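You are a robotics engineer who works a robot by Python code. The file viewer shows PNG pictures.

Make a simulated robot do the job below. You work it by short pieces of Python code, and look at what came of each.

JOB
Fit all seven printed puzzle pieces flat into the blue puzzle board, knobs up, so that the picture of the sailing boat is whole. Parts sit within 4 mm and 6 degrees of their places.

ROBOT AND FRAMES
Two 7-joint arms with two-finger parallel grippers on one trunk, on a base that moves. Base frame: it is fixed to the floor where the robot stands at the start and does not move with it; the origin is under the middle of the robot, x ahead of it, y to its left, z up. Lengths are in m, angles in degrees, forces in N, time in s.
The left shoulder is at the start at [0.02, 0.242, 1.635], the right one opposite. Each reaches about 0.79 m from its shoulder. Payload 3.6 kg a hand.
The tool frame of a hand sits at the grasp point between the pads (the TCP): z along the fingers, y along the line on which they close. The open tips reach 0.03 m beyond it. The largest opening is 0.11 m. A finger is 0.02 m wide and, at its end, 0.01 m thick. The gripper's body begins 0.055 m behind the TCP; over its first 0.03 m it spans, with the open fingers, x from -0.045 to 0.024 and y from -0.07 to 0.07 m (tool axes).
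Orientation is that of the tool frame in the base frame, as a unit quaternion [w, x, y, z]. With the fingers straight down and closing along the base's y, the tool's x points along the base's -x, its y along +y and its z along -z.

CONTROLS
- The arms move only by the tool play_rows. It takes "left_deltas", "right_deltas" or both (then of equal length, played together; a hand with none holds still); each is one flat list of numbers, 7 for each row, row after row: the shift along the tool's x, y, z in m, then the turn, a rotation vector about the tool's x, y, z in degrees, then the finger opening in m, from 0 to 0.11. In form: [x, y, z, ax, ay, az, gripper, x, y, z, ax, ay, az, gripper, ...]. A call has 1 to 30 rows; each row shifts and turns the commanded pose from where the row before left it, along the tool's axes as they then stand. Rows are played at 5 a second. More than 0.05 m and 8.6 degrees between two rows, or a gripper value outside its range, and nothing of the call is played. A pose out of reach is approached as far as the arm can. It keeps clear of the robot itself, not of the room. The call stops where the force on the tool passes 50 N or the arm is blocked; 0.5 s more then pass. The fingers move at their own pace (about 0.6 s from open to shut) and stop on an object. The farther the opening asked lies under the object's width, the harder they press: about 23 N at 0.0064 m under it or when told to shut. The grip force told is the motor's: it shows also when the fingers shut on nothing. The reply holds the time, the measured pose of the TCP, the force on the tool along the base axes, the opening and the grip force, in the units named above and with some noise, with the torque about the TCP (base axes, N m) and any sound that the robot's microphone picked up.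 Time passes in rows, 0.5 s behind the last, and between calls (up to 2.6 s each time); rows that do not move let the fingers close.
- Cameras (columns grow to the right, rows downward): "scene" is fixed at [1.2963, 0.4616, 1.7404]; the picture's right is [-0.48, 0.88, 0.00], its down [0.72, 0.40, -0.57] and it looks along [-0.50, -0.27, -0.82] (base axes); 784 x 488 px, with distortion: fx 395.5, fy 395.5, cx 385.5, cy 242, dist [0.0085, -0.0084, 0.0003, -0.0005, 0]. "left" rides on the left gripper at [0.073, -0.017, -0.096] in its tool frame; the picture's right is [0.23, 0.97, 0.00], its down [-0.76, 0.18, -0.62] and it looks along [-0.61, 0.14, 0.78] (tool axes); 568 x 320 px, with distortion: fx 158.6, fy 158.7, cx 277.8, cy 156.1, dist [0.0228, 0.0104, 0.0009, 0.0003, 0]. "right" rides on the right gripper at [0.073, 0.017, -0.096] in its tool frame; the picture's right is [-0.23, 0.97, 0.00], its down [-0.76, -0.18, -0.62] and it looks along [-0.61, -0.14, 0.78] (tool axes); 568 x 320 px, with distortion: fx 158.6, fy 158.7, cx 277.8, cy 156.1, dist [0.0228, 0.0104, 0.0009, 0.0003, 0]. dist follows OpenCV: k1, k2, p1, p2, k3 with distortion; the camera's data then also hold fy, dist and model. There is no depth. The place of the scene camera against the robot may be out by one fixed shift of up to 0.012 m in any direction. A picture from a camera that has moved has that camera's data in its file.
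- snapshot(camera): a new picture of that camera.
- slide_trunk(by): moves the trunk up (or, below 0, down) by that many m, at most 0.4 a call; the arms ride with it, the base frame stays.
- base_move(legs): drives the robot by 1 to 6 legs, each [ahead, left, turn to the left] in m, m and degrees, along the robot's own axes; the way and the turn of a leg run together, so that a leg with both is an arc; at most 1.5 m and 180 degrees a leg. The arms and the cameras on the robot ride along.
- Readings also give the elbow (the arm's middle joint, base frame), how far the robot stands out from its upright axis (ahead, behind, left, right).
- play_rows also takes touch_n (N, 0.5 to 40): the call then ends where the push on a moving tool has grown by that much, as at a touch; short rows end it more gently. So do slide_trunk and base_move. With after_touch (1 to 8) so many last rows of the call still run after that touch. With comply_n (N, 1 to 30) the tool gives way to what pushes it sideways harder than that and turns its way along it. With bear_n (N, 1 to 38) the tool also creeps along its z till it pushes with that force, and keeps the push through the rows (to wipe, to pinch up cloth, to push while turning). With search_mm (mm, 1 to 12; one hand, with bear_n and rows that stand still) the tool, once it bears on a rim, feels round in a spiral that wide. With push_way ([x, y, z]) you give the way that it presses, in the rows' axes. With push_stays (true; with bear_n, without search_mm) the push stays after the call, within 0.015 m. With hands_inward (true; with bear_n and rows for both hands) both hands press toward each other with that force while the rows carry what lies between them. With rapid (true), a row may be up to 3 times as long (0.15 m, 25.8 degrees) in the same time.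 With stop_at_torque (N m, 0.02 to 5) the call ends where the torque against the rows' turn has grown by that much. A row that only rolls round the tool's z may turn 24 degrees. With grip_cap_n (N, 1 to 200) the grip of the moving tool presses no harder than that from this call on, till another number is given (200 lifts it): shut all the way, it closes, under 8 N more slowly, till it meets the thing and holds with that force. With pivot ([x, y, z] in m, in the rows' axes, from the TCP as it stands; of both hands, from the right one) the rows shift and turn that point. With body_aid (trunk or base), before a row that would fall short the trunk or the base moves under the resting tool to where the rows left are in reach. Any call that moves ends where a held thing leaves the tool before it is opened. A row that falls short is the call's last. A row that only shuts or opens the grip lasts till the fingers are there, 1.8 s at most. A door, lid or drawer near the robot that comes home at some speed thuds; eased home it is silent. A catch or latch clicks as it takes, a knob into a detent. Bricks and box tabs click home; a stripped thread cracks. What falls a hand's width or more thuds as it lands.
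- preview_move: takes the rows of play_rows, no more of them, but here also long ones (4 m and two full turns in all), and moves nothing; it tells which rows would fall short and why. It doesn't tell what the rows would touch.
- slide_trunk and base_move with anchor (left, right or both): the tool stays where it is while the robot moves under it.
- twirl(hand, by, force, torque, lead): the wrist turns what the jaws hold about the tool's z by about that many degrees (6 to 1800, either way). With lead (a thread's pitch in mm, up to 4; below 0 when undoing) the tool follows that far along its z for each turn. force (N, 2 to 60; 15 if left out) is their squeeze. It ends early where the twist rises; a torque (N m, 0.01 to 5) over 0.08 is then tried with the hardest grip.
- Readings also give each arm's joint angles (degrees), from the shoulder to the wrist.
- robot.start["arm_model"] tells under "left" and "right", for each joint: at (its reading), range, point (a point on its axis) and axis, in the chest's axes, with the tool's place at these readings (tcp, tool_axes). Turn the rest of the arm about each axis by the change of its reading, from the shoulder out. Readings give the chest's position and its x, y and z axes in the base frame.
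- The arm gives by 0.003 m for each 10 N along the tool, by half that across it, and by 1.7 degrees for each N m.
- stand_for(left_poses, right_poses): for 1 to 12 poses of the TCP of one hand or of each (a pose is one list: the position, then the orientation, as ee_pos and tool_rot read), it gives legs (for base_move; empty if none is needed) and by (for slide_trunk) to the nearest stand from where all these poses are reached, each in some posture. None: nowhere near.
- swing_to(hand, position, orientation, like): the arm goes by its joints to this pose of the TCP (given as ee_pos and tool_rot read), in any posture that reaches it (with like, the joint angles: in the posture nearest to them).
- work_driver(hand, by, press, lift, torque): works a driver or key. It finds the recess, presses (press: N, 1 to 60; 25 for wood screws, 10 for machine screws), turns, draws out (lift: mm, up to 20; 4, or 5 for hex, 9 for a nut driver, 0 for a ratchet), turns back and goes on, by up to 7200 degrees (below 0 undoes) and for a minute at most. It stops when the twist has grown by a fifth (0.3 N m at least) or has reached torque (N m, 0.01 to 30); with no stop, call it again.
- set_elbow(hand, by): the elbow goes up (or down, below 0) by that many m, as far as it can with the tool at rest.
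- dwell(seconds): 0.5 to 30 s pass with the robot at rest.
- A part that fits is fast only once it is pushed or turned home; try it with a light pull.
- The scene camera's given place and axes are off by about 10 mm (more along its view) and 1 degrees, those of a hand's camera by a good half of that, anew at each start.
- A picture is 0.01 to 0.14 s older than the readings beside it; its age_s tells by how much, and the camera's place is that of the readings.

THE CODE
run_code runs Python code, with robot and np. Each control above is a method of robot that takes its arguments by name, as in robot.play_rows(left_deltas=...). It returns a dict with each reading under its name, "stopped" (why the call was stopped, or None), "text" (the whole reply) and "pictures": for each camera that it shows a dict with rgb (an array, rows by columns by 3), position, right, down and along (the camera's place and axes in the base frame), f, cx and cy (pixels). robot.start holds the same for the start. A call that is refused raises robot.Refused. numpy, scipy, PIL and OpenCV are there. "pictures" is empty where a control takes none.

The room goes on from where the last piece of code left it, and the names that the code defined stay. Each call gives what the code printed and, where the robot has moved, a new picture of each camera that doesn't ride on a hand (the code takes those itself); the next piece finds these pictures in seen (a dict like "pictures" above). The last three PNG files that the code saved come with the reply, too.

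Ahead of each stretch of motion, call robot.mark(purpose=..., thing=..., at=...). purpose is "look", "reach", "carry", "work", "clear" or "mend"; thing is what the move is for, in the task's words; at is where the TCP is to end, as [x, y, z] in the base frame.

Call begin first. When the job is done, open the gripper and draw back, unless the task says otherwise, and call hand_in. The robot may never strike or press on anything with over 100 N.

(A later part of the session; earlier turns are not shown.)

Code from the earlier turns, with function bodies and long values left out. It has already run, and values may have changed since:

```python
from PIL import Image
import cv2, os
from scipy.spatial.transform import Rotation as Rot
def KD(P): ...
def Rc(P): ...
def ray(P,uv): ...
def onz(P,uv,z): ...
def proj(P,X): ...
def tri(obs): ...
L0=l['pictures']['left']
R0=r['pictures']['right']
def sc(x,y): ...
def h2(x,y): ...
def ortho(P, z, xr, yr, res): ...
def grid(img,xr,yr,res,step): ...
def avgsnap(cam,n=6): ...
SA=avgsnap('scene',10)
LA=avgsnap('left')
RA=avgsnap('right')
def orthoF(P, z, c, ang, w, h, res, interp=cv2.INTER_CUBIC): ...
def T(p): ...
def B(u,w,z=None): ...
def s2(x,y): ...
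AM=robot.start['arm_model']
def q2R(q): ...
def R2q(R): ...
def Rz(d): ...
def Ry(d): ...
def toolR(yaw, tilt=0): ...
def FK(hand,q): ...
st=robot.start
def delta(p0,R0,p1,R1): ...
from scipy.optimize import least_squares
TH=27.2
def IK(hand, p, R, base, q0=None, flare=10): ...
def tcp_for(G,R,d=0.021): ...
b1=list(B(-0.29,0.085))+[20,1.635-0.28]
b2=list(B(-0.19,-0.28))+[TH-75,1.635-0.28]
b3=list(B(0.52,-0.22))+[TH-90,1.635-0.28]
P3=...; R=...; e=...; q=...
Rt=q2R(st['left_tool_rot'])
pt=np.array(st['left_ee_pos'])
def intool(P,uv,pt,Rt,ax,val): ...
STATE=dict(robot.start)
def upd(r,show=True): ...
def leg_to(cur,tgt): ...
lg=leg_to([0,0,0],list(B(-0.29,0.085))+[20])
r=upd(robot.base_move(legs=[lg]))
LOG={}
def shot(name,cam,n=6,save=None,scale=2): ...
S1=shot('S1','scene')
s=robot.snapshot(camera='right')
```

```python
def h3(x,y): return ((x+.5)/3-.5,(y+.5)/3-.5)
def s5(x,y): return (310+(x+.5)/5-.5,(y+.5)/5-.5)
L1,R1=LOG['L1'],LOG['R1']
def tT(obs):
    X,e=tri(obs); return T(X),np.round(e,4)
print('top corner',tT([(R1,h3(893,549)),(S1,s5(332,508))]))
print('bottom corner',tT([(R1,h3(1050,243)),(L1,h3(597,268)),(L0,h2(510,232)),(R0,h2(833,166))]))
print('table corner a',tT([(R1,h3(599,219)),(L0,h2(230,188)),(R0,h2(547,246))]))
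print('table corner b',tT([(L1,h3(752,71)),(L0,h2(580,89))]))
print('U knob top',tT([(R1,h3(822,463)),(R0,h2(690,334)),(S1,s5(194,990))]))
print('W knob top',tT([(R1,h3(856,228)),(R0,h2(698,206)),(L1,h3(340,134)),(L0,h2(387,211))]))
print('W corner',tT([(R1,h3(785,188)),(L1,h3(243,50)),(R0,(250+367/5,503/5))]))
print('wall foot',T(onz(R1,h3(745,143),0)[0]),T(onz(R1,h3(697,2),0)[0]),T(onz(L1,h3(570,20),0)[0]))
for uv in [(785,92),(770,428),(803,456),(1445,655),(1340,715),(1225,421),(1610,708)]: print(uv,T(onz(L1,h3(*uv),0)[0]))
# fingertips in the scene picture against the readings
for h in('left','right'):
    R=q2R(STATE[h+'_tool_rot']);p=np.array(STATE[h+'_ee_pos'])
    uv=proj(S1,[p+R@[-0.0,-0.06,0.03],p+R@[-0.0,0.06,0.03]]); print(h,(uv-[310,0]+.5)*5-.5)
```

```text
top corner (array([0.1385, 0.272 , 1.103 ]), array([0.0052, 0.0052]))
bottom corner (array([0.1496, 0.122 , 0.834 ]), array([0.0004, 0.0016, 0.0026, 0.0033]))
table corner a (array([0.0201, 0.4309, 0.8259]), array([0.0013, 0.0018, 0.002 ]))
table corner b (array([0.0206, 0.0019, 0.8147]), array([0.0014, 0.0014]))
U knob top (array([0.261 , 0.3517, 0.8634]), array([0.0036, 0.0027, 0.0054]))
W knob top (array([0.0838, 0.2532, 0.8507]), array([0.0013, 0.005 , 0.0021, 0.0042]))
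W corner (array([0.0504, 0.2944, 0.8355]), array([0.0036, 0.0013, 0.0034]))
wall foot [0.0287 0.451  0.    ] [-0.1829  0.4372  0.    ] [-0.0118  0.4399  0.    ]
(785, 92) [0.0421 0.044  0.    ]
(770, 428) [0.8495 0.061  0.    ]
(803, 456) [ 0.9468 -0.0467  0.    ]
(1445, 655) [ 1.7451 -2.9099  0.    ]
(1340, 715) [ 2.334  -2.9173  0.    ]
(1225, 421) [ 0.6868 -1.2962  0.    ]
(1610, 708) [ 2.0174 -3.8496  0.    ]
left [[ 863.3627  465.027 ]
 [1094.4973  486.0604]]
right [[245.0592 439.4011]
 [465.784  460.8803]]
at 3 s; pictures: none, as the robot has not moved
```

```python
def pose(h): return np.array(STATE[h+'_ee_pos'],float),q2R(STATE[h+'_tool_rot'])
def dense_path(way,rad=0.04,n=40):
    # way: list of (p,R); corners are rounded with quadratic Beziers in position and rotation
    P=[np.array(w[0],float) for w in way]; Rs=[Rot.from_matrix(w[1]) for w in way]
    def seg(i,t): return P[i]+(P[i+1]-P[i])*t, Rs[i]*Rot.from_rotvec((Rs[i].inv()*Rs[i+1]).as_rotvec()*t)
    def mix(a,b,t): return a[0]+(b[0]-a[0])*t, a[1]*Rot.from_rotvec((a[1].inv()*b[1]).as_rotvec()*t)
    m=len(way)-1; Ls=[max(np.linalg.norm(P[i+1]-P[i]),1e-6) for i in range(m)]
    rads=rad if hasattr(rad,'__len__') else [rad]*(m-1)
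    out=[]
    for i in range(m):
        t0=0 if i==0 else min(0.5,rads[i-1]/Ls[i]); t1=1 if i==m-1 else 1-min(0.5,rads[i]/Ls[i])
        out+=[seg(i,t) for t in np.linspace(t0,t1,n)]
        if i<m-1:
            a=seg(i,t1);c=seg(i,1);b=seg(i+1,min(0.5,rads[i]/Ls[i+1]))
            out+=[mix(mix(a,c,t),mix(c,b,t),t) for t in np.linspace(0,1,n)[1:-1]]
    return out
def sample(way,v=0.035,w=7.0,rad=0.04,n=None,ramp=2.0):
    D=dense_path(way,rad)
    c=np.r_[0,np.cumsum([max(np.linalg.norm(D[i+1][0]-D[i][0])/v,np.degrees((D[i][1].inv()*D[i+1][1]).magnitude())/w)+1e-9 for i in range(len(D)-1)])]
    if n is None: n=max(2,int(np.ceil(c[-1]+min(ramp,c[-1]))))
    k=np.arange(n)+.5; sp=np.minimum(1,np.minimum(k,n-k)/min(ramp,n/2)); s=np.cumsum(sp)/sp.sum()*c[-1]
    out=[]
    for x in s:
        i=int(min(max(np.searchsorted(c,x)-1,0),len(D)-2)); t=np.clip((x-c[i])/(c[i+1]-c[i]),0,1)
        out.append((D[i][0]+(D[i+1][0]-D[i][0])*t,(D[i][1]*Rot.from_rotvec((D[i][1].inv()*D[i+1][1]).as_rotvec()*t)).as_matrix()))
    return out
GRIP={'left':0.11,'right':0.11}
def rows_of(start,poses,g):
    rows=[];p,R=start
    gs=g if hasattr(g,'__len__') else [g]*len(poses)
    for (p1,R1),gi in zip(poses,gs):
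        rows+=[float(x) for x in delta(p,R,p1,R1)]+[float(gi)];p,R=p1,R1
    return rows
CMD={}
def go(ways,grip=None,v=0.035,w=7.0,rad=0.04,preview=False,usecmd=False,**kw):
    grip=grip or {}
    starts={h:(CMD[h] if usecmd and h in CMD else pose(h)) for h in ways}
    n=max(len(sample([starts[h]]+ways[h],v,w,rad)) for h in ways)
    args={}
    for h in ways:
        ps=sample([starts[h]]+ways[h],v,w,rad,n=n); args[h+'_deltas']=rows_of(starts[h],ps,grip.get(h,GRIP[h]))
    if preview:
        print(n,'rows',robot.preview_move(**args)['text']); return
    assert n<=30,n
    r=robot.play_rows(**args,**kw)
    for h in ways:
        g=grip.get(h,GRIP[h]); GRIP[h]=g[-1] if hasattr(g,'__len__') else g; CMD[h]=ways[h][-1]
    return upd(r)
def mark(p,t,at): robot.mark(purpose=p,thing=t,at=[float(x) for x in at])
mark('reach','U-shaped puzzle piece',B(0.06,0.35,1.0))
ways={'right':[(B(0.06,0.35,1.12),toolR(TH,15))],'left':[(B(0.11,-0.06,1.12),toolR(TH+10,20))]}
go(ways,preview=True)
r=go(ways,grip={'right':0.04,'left':0.04})
shot('R2','right',save='r.png',scale=3);shot('L2','left');S2=shot('S2','scene')
Image.fromarray(S2['rgb']).crop((310,0,620,240)).resize((1550,1200),Image.LANCZOS).save('a.png')
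```

```text
6 rows every row is in reach
t 5.1 stopped: stopped in row 6 (right hand): the arm was blocked (forearm on something outside); the commanded pose is now the measured one
left T [ 0.1078 -0.058   1.1219] yaw 7.7 tilt 17.4 F [0.8, 0.4, -0.5] w 0.0399 g 0.1 elbowT [-0.217 -0.153  1.324] q [-1.2, 2.0, -13.8, 93.5, 20.2, -91.6, 56.9]
right T [0.0635 0.3378 1.1229] yaw -0.7 tilt 13.2 F [-0.1, 0.0, -0.2] w 0.0401 g 0.3 elbowT [-0.262  0.393  1.33 ] q [3.4, 12.8, -19.3, 91.7, 38.4, -93.0, 40.7]
base T [-0.2899  0.0812] -7.399999999999999 chest [0.0715, -0.0064, 1.6354] out [0.416, 0.327, 0.301, 0.366]
["left joints allow a turn about the tool's z of: [310.0, -20.0]", "right joints allow a turn about the tool's z of: [60.0, -250.0]", 'the right forearm leant on something, up to 19 N', 'stops so far: 1', 'stopped in row 6 (right hand): the arm was blocked (forearm on something outside); the commanded pose is now the measured one']
at 5 s; pictures: scene, r.png, a.png
```

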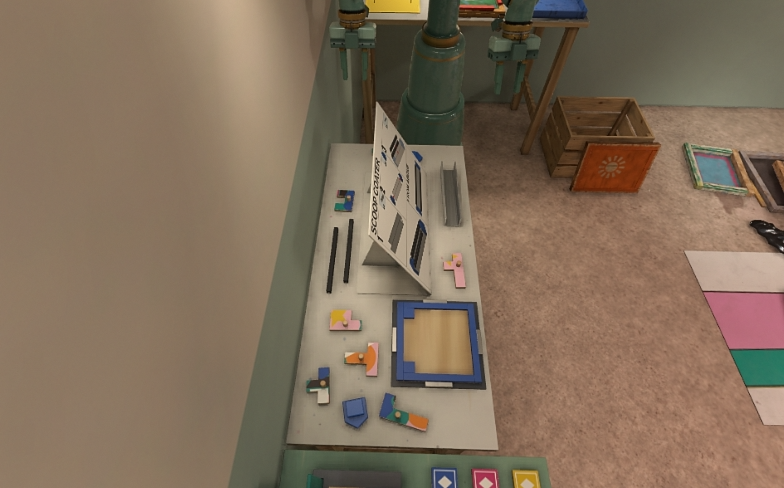

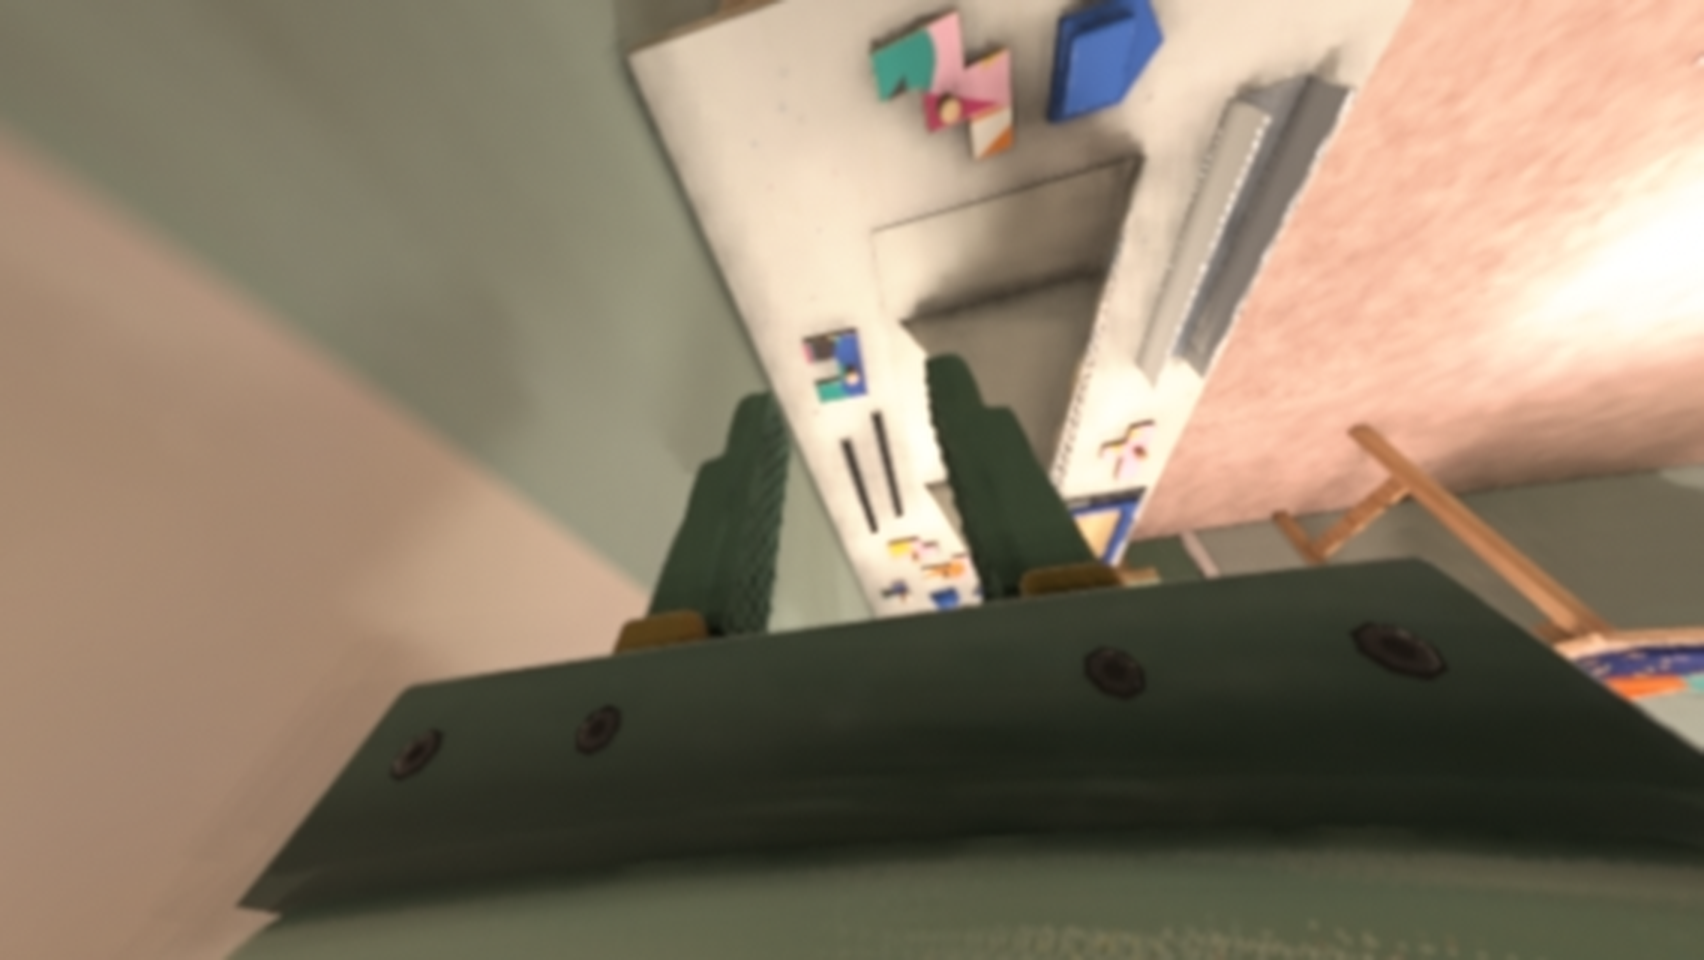

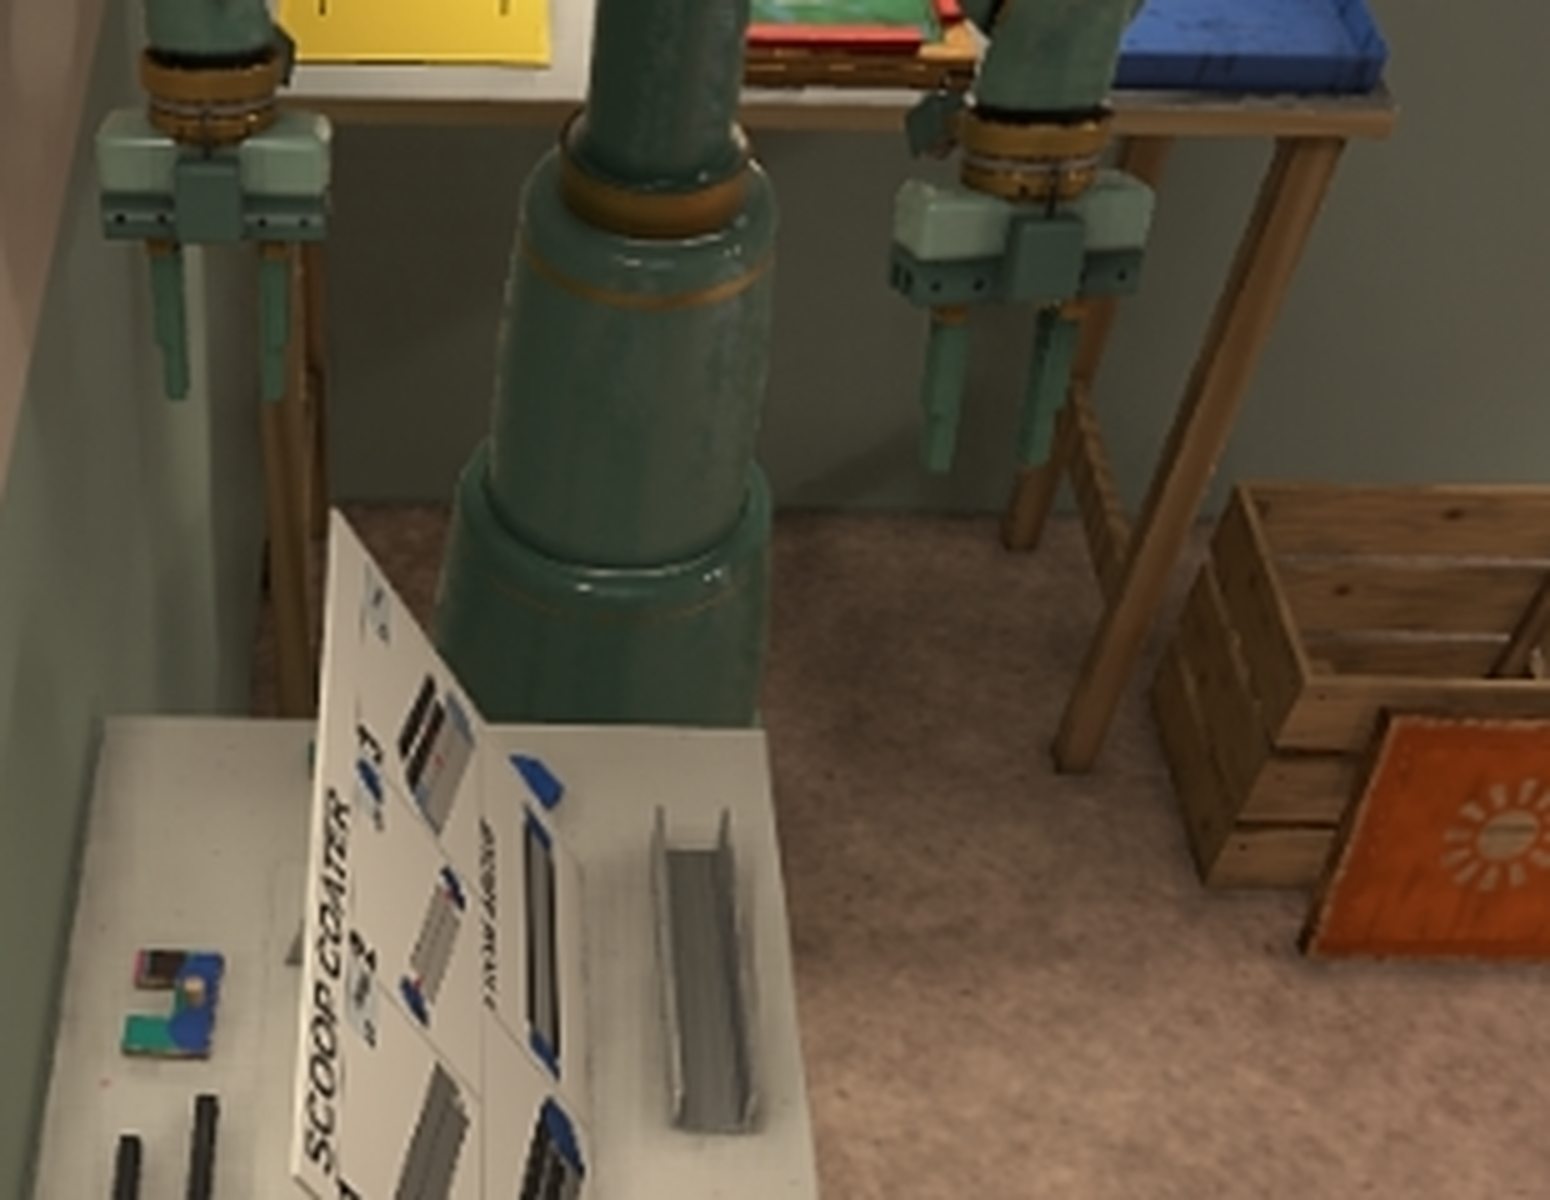

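```python
def drawcirc(P,c,rads,z,scale=2,gain=1.0):
    img=np.clip(cv2.resize(P['rgb'],None,fx=scale,fy=scale,interpolation=cv2.INTER_CUBIC)*gain,0,255).astype(np.uint8)
    for r_ in rads:
        th=np.radians(np.arange(0,360,3)); uv=proj(P,np.c_[c[0]+r_*np.cos(th),c[1]+r_*np.sin(th),np.full(len(th),z)])
        for p in uv:
            if p[0]>-100: cv2.circle(img,(int((p[0]+.5)*scale),int((p[1]+.5)*scale)),1,(255,255,0),-1)
    return img
a1=drawcirc(LA,(0,0),[0.2,0.27],0.05,gain=1.3)[:300]; a2=drawcirc(RA,(0,0),[0.2,0.27],0.05,gain=1.3)[:300]; a3=drawcirc(L1,(0.071,-0.009),[0.2,0.27],0.05,gain=1.3)[:300]
Image.fromarray(np.vstack([a1,a2,a3])).save('a.png')
Image.fromarray(np.hstack([drawcirc(SA,(0,0),[0.2,0.27],0.15,6,gain=1.5)[300:1500,2300:3100],drawcirc(S2,(0.071,-0.009),[0.2,0.27],0.15,6,gain=1.5)[300:1500,2300:3100]])).save('b.png')
```

```text
at 5 s; pictures: a.png, b.png
```

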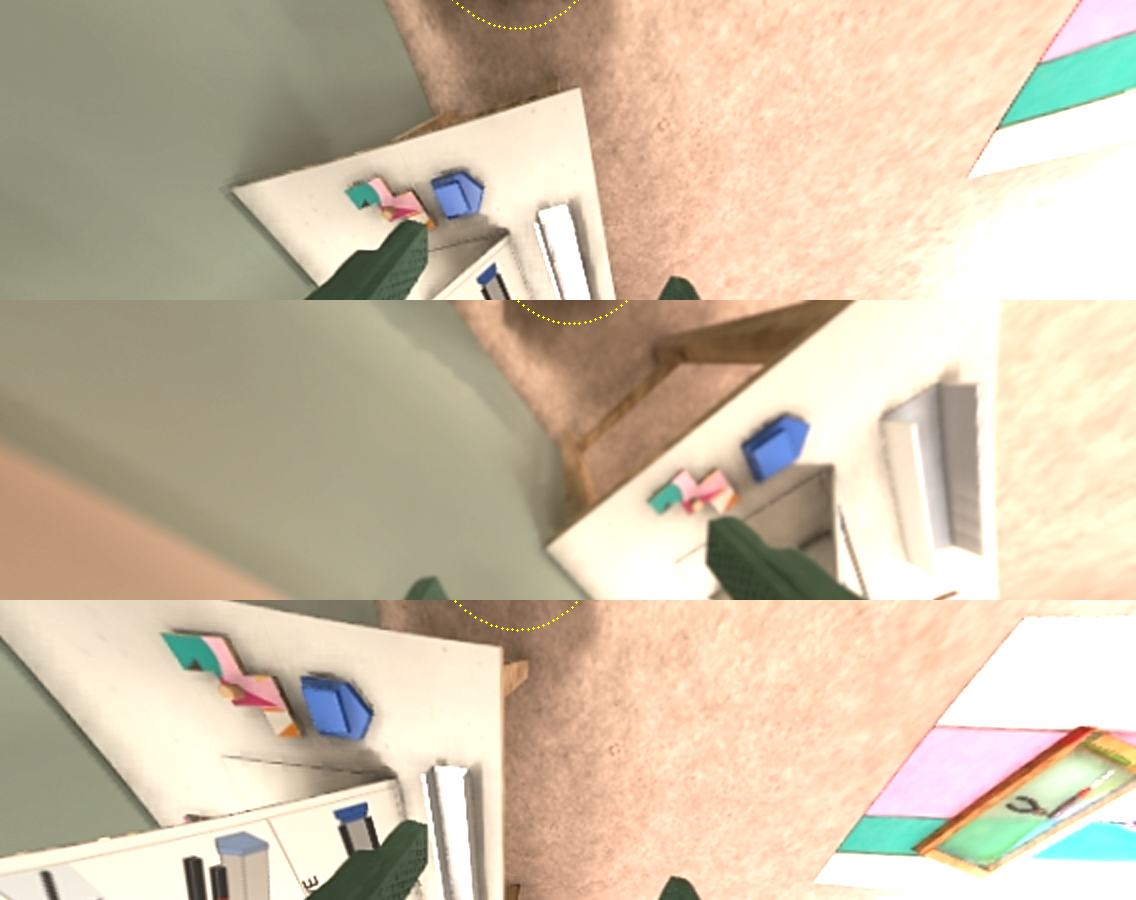

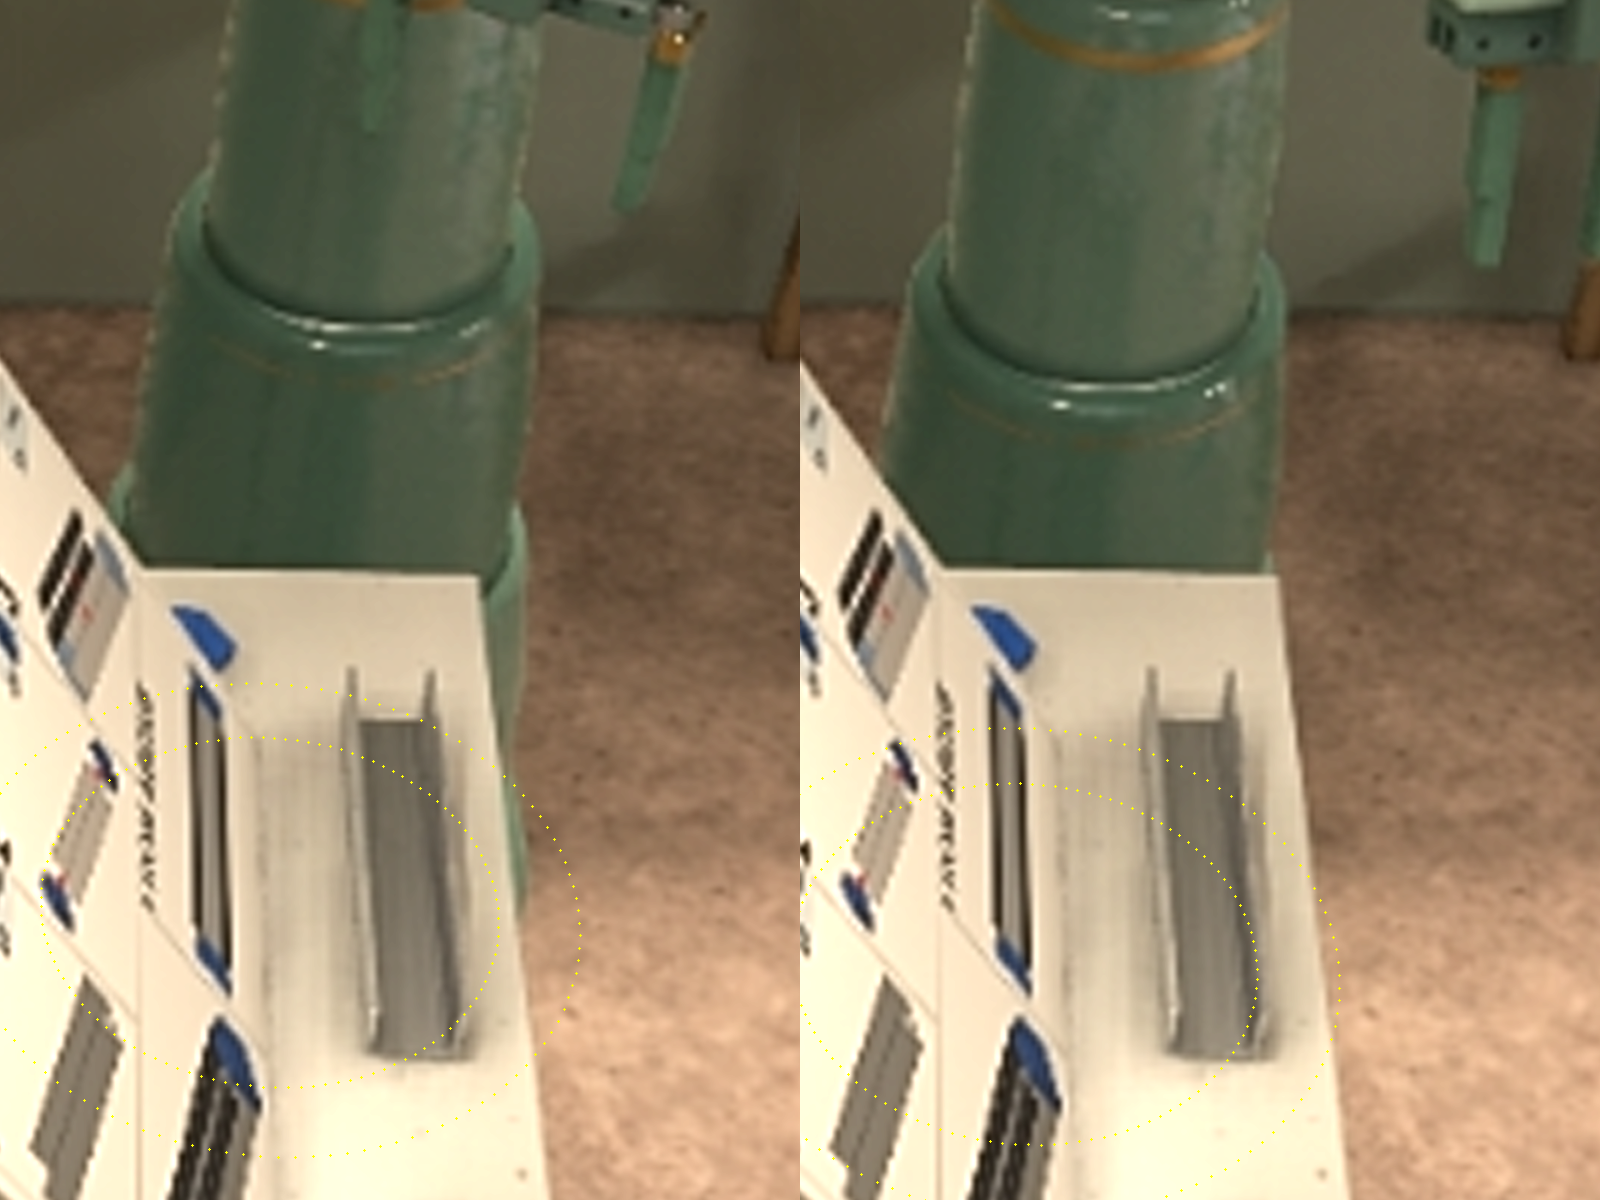

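```python
mark('mend','right elbow away from the wall',STATE['right_ee_pos'])
r=upd(robot.set_elbow(hand='right',by=-0.012))
```

```text
t 5.9 stopped: None
left T [ 0.1078 -0.0581  1.1219] yaw 7.7 tilt 17.3 F [-0.2, -0.2, 0.6] w 0.0399 g 0.2 elbowT [-0.215 -0.156  1.322] q [-1.2, 2.0, -13.7, 93.6, 20.3, -91.8, 56.9]
right T [0.0638 0.3375 1.1224] yaw -0.7 tilt 13.1 F [-1.2, -0.1, 0.6] w 0.0401 g 0.0 elbowT [-0.269  0.345  1.326] q [1.1, 3.0, -8.3, 91.9, 31.8, -95.0, 30.5]
base T [-0.2898  0.0813] -7.399999999999999 chest [0.0713, -0.0064, 1.6351] out [0.416, 0.327, 0.301, 0.305]
['the right forearm leant on something, up to 6 N', 'stops so far: 1']
at 6 s; pictures: scene
```

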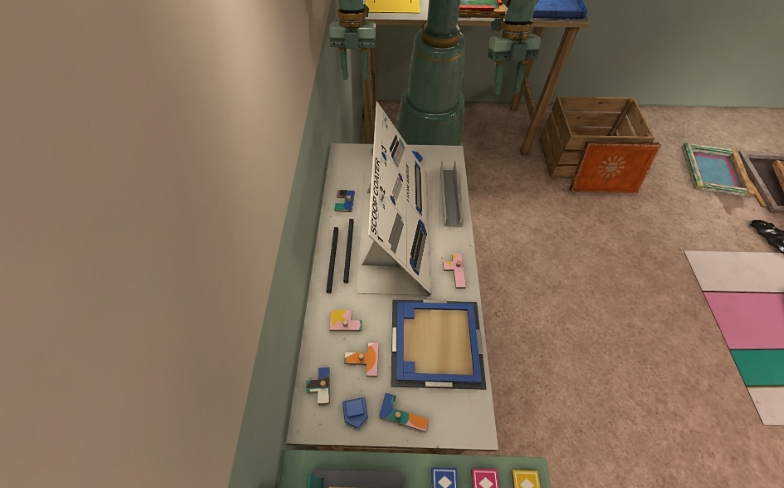

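```python
mark('mend','room between right elbow and wall',STATE['right_ee_pos'])
r=upd(robot.base_move(legs=[[0.006,0.05,0]],anchor='right'))
e=T(r['right_elbow'])
if r['stopped'] is None and e[1]<0.35 and 'leant' not in r['text']:
    r=upd(robot.base_move(legs=[[0.007,0.05,0]],anchor='right'))
```

```text
t 8.1 stopped: None
left T [ 0.1212 -0.1065  1.1215] yaw 7.7 tilt 17.4 F [-0.5, -0.7, 0.5] w 0.0399 g 0.1 elbowT [-0.202 -0.2    1.322] q [-1.2, 2.1, -13.7, 93.5, 20.3, -91.7, 56.8]
right T [0.064  0.3391 1.1223] yaw -0.8 tilt 13.1 F [0.5, 0.2, 0.5] w 0.0401 g 0.1 elbowT [-0.267  0.321  1.324] q [-0.5, 7.8, -4.3, 93.2, 37.0, -94.5, 26.6]
base T [-0.2781  0.0367] -7.399999999999999 chest [0.0592, 0.04, 1.6355] out [0.41, 0.328, 0.301, 0.335]
['stops so far: 1']
t 9.7 stopped: None
left T [ 0.1334 -0.1562  1.122 ] yaw 7.7 tilt 17.3 F [0.8, -0.1, -0.3] w 0.0399 g 0.0 elbowT [-0.192 -0.25   1.322] q [-1.2, 2.1, -13.7, 93.5, 20.4, -91.7, 56.8]
right T [0.0627 0.3367 1.1215] yaw -0.9 tilt 13.1 F [0.4, 0.3, 0.2] w 0.0401 g 0.0 elbowT [-0.263  0.304  1.327] q [-2.0, 12.7, -0.2, 93.2, 42.3, -93.3, 22.2]
base T [-0.2674 -0.0093] -7.199999999999999 chest [0.0493, 0.091, 1.6342] out [0.406, 0.328, 0.302, 0.37]
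['stops so far: 1']
at 10 s; pictures: scene
```

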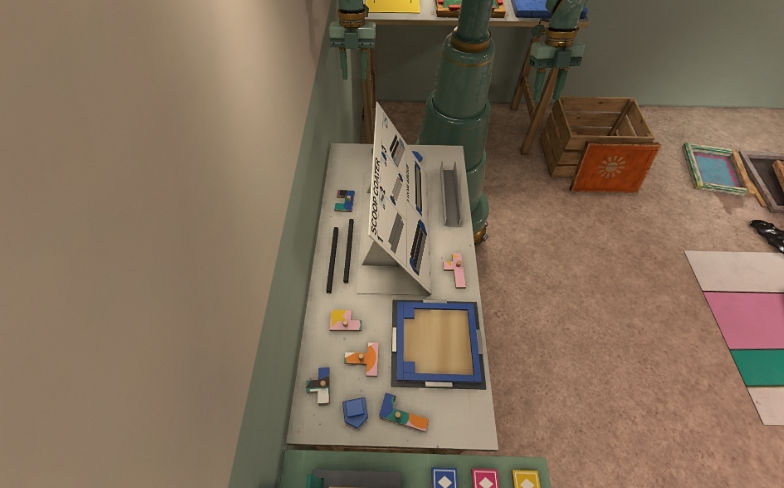

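```python
shot('L3','left')
mark('reach','U-shaped puzzle piece',B(0.063,0.337,0.98))
r=upd(robot.slide_trunk(by=-0.14))
shot('R4','right',save='r.png',scale=3);shot('L4','left');S4=shot('S4','scene')
Image.fromarray(S4['rgb']).crop((310,0,620,240)).resize((1550,1200),Image.LANCZOS).save('a.png')
```

```text
t 11.9 stopped: None
left T [ 0.1339 -0.1553  0.9826] yaw 7.7 tilt 17.4 F [0.3, -0.3, -0.6] w 0.0399 g 0.1 elbowT [-0.194 -0.249  1.184] q [-1.2, 2.1, -13.7, 94.0, 20.2, -91.7, 56.9]
right T [0.0633 0.3396 0.9824] yaw -0.8 tilt 13.3 F [-0.1, -0.2, 0.1] w 0.0401 g 0.1 elbowT [-0.268  0.321  1.191] q [-1.8, 16.5, -3.9, 93.7, 44.4, -92.0, 25.6]
base T [-0.2674 -0.0091] -7.199999999999999 chest [0.0524, 0.0905, 1.4941] out [0.406, 0.328, 0.3, 0.387]
['stops so far: 1']
at 12 s; pictures: scene, r.png, a.png
```

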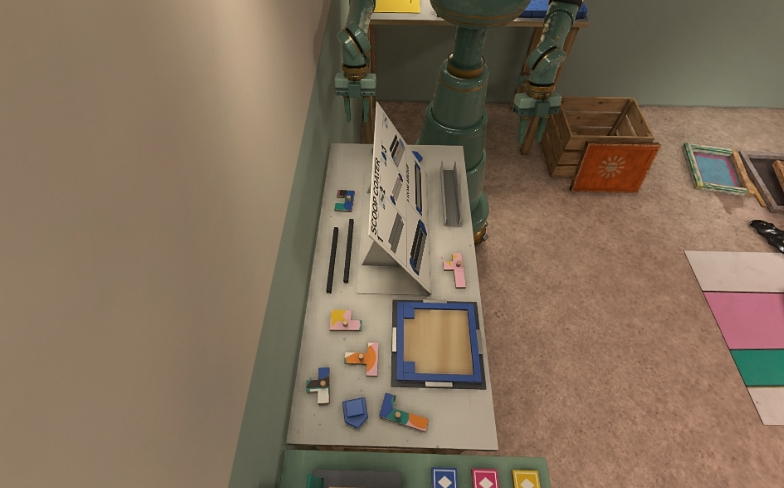

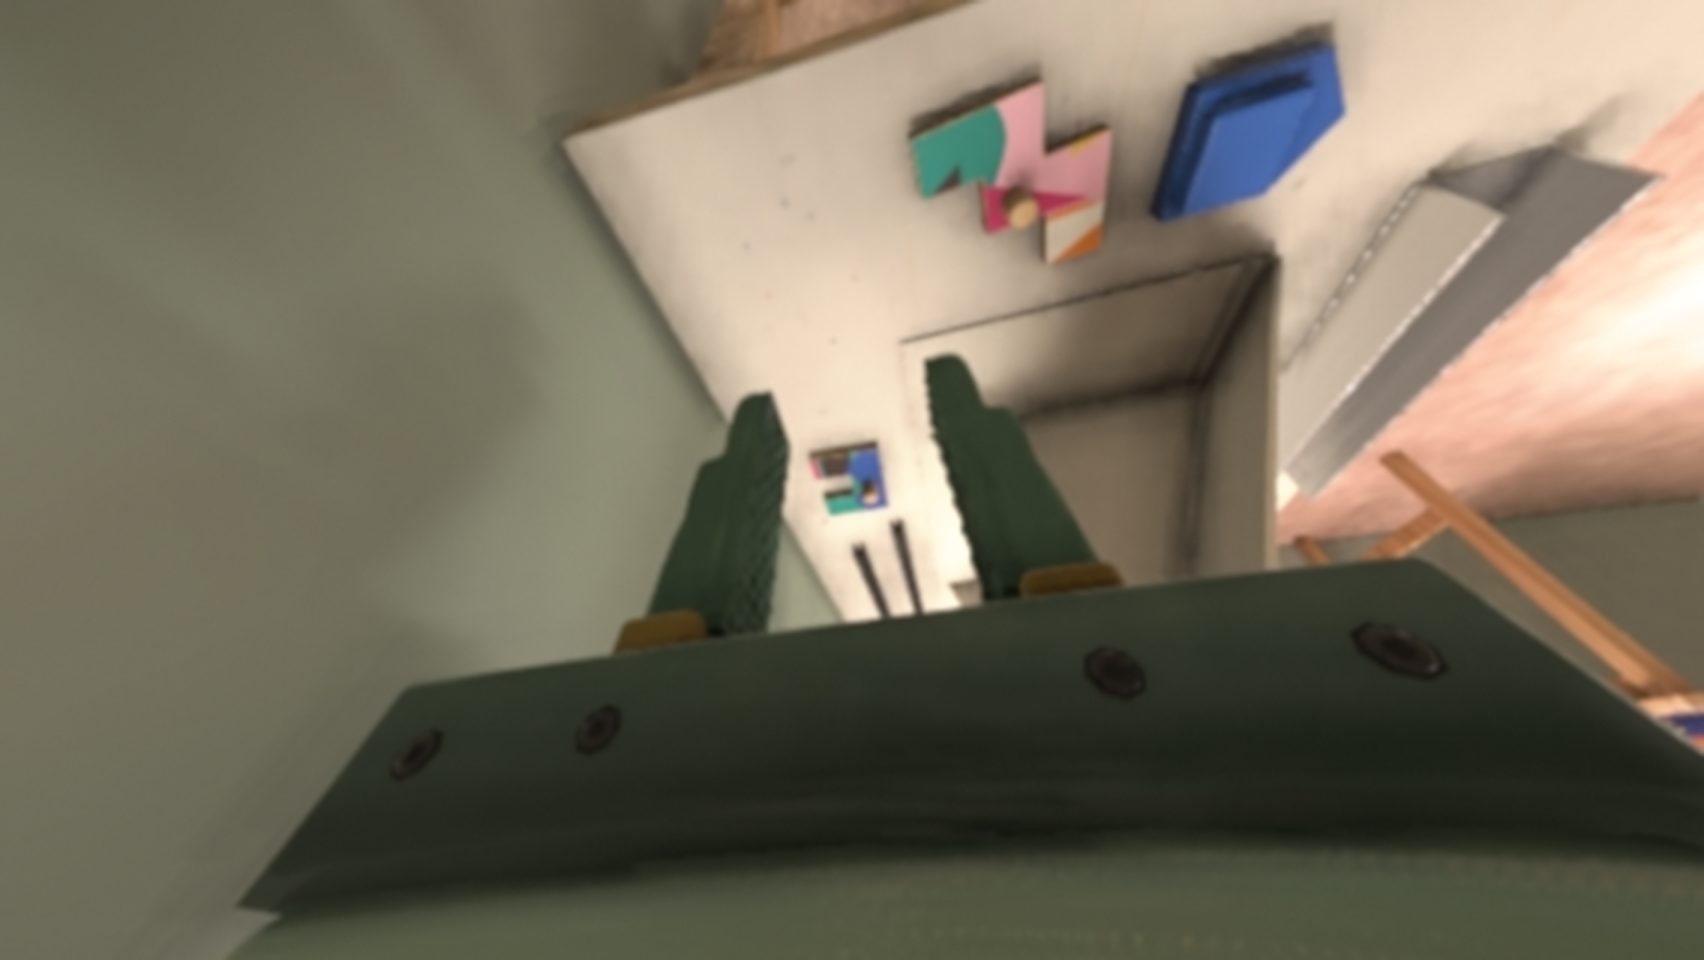

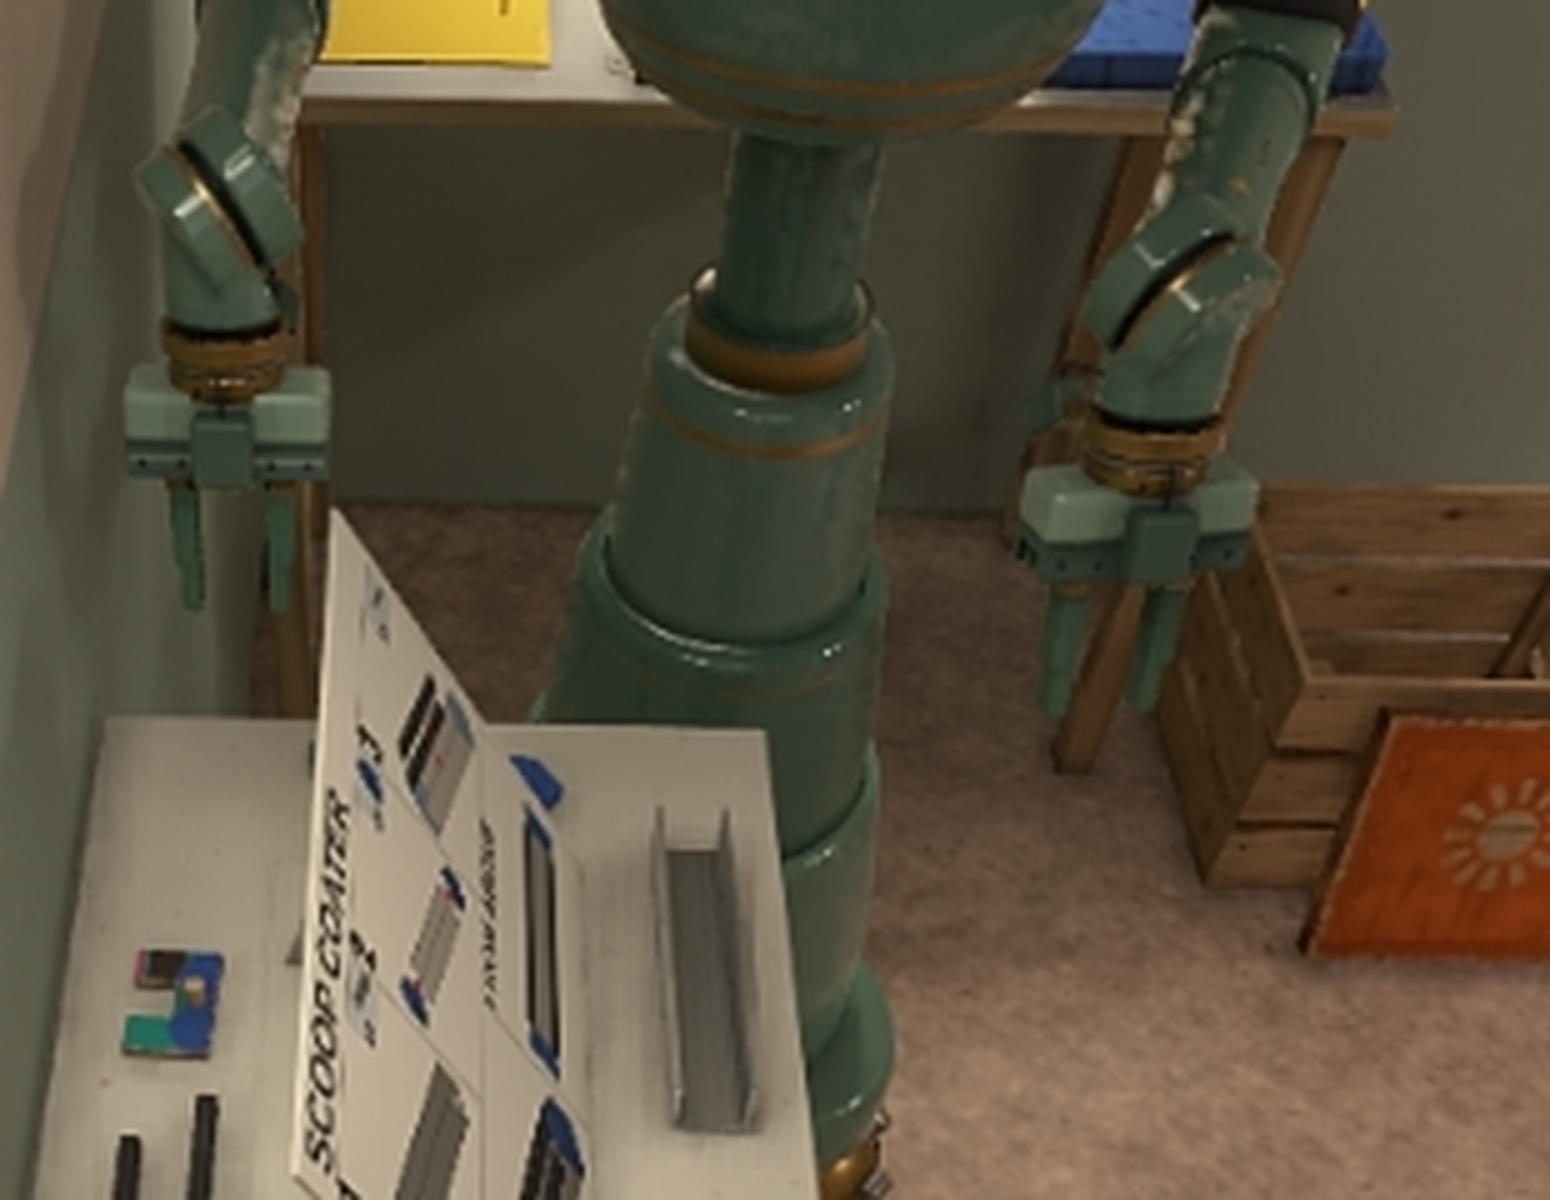

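```python
# nominal mounts, recovered from the start data
MOUNT={}
for h in('left','right'):
    P=robot.start['pictures'][h]; Rt=q2R(robot.start[h+'_tool_rot']); pt=np.array(robot.start[h+'_ee_pos'])
    print(h,(P['position']-pt)@Rt,Rc(P)@Rt)
def orthon(M):
    U,_,V=np.linalg.svd(M); return U@V
def crops(items,half=14,z=8,cols=8):
    tiles=[]
    for P,uv,lab in items:
        M=np.array([[1/z,0,uv[0]-half],[0,1/z,uv[1]-half]],np.float32)
        t=cv2.warpAffine(P['rgb'],M,(2*half*z,2*half*z),flags=cv2.INTER_CUBIC|cv2.WARP_INVERSE_MAP)
        c=half*z
        for a_,b_ in[((c-14,c),(c-5,c)),((c+5,c),(c+14,c)),((c,c-14),(c,c-5)),((c,c+5),(c,c+14))]: cv2.line(t,a_,b_,(255,0,0),1)
        cv2.putText(t,lab,(3,14),0,0.5,(255,255,0),1); tiles.append(t)
    while len(tiles)%cols: tiles.append(np.zeros_like(tiles[0]))
    return np.vstack([np.hstack(tiles[i:i+cols]) for i in range(0,len(tiles),cols)])
tiles=[]
for n in ['R0','R1','R2','R4','L0','L1','L2','L4']:
    t,_=orthoF(LOG[n],0.838,B(0.10,0.29),TH,0.32,0.22,0.0004); cv2.putText(t,n,(5,20),0,0.7,(255,0,0),2); tiles.append(t)
Image.fromarray(np.vstack([np.hstack(tiles[0:2]),np.hstack(tiles[2:4])])).save('a.png')
Image.fromarray(np.vstack([np.hstack(tiles[4:6]),np.hstack(tiles[6:8])])).save('b.png')
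```

```text
left [ 0.0726 -0.0165 -0.0953] [[ 0.2239  0.9746  0.0005]
 [-0.7615  0.1752 -0.6241]
 [-0.6084  0.1393  0.7814]]
right [ 0.0713  0.0189 -0.0956] [[-0.2271  0.9738  0.0027]
 [-0.7619 -0.1759 -0.6233]
 [-0.6065 -0.1437  0.7819]]
at 12 s; pictures: a.png, b.png
```

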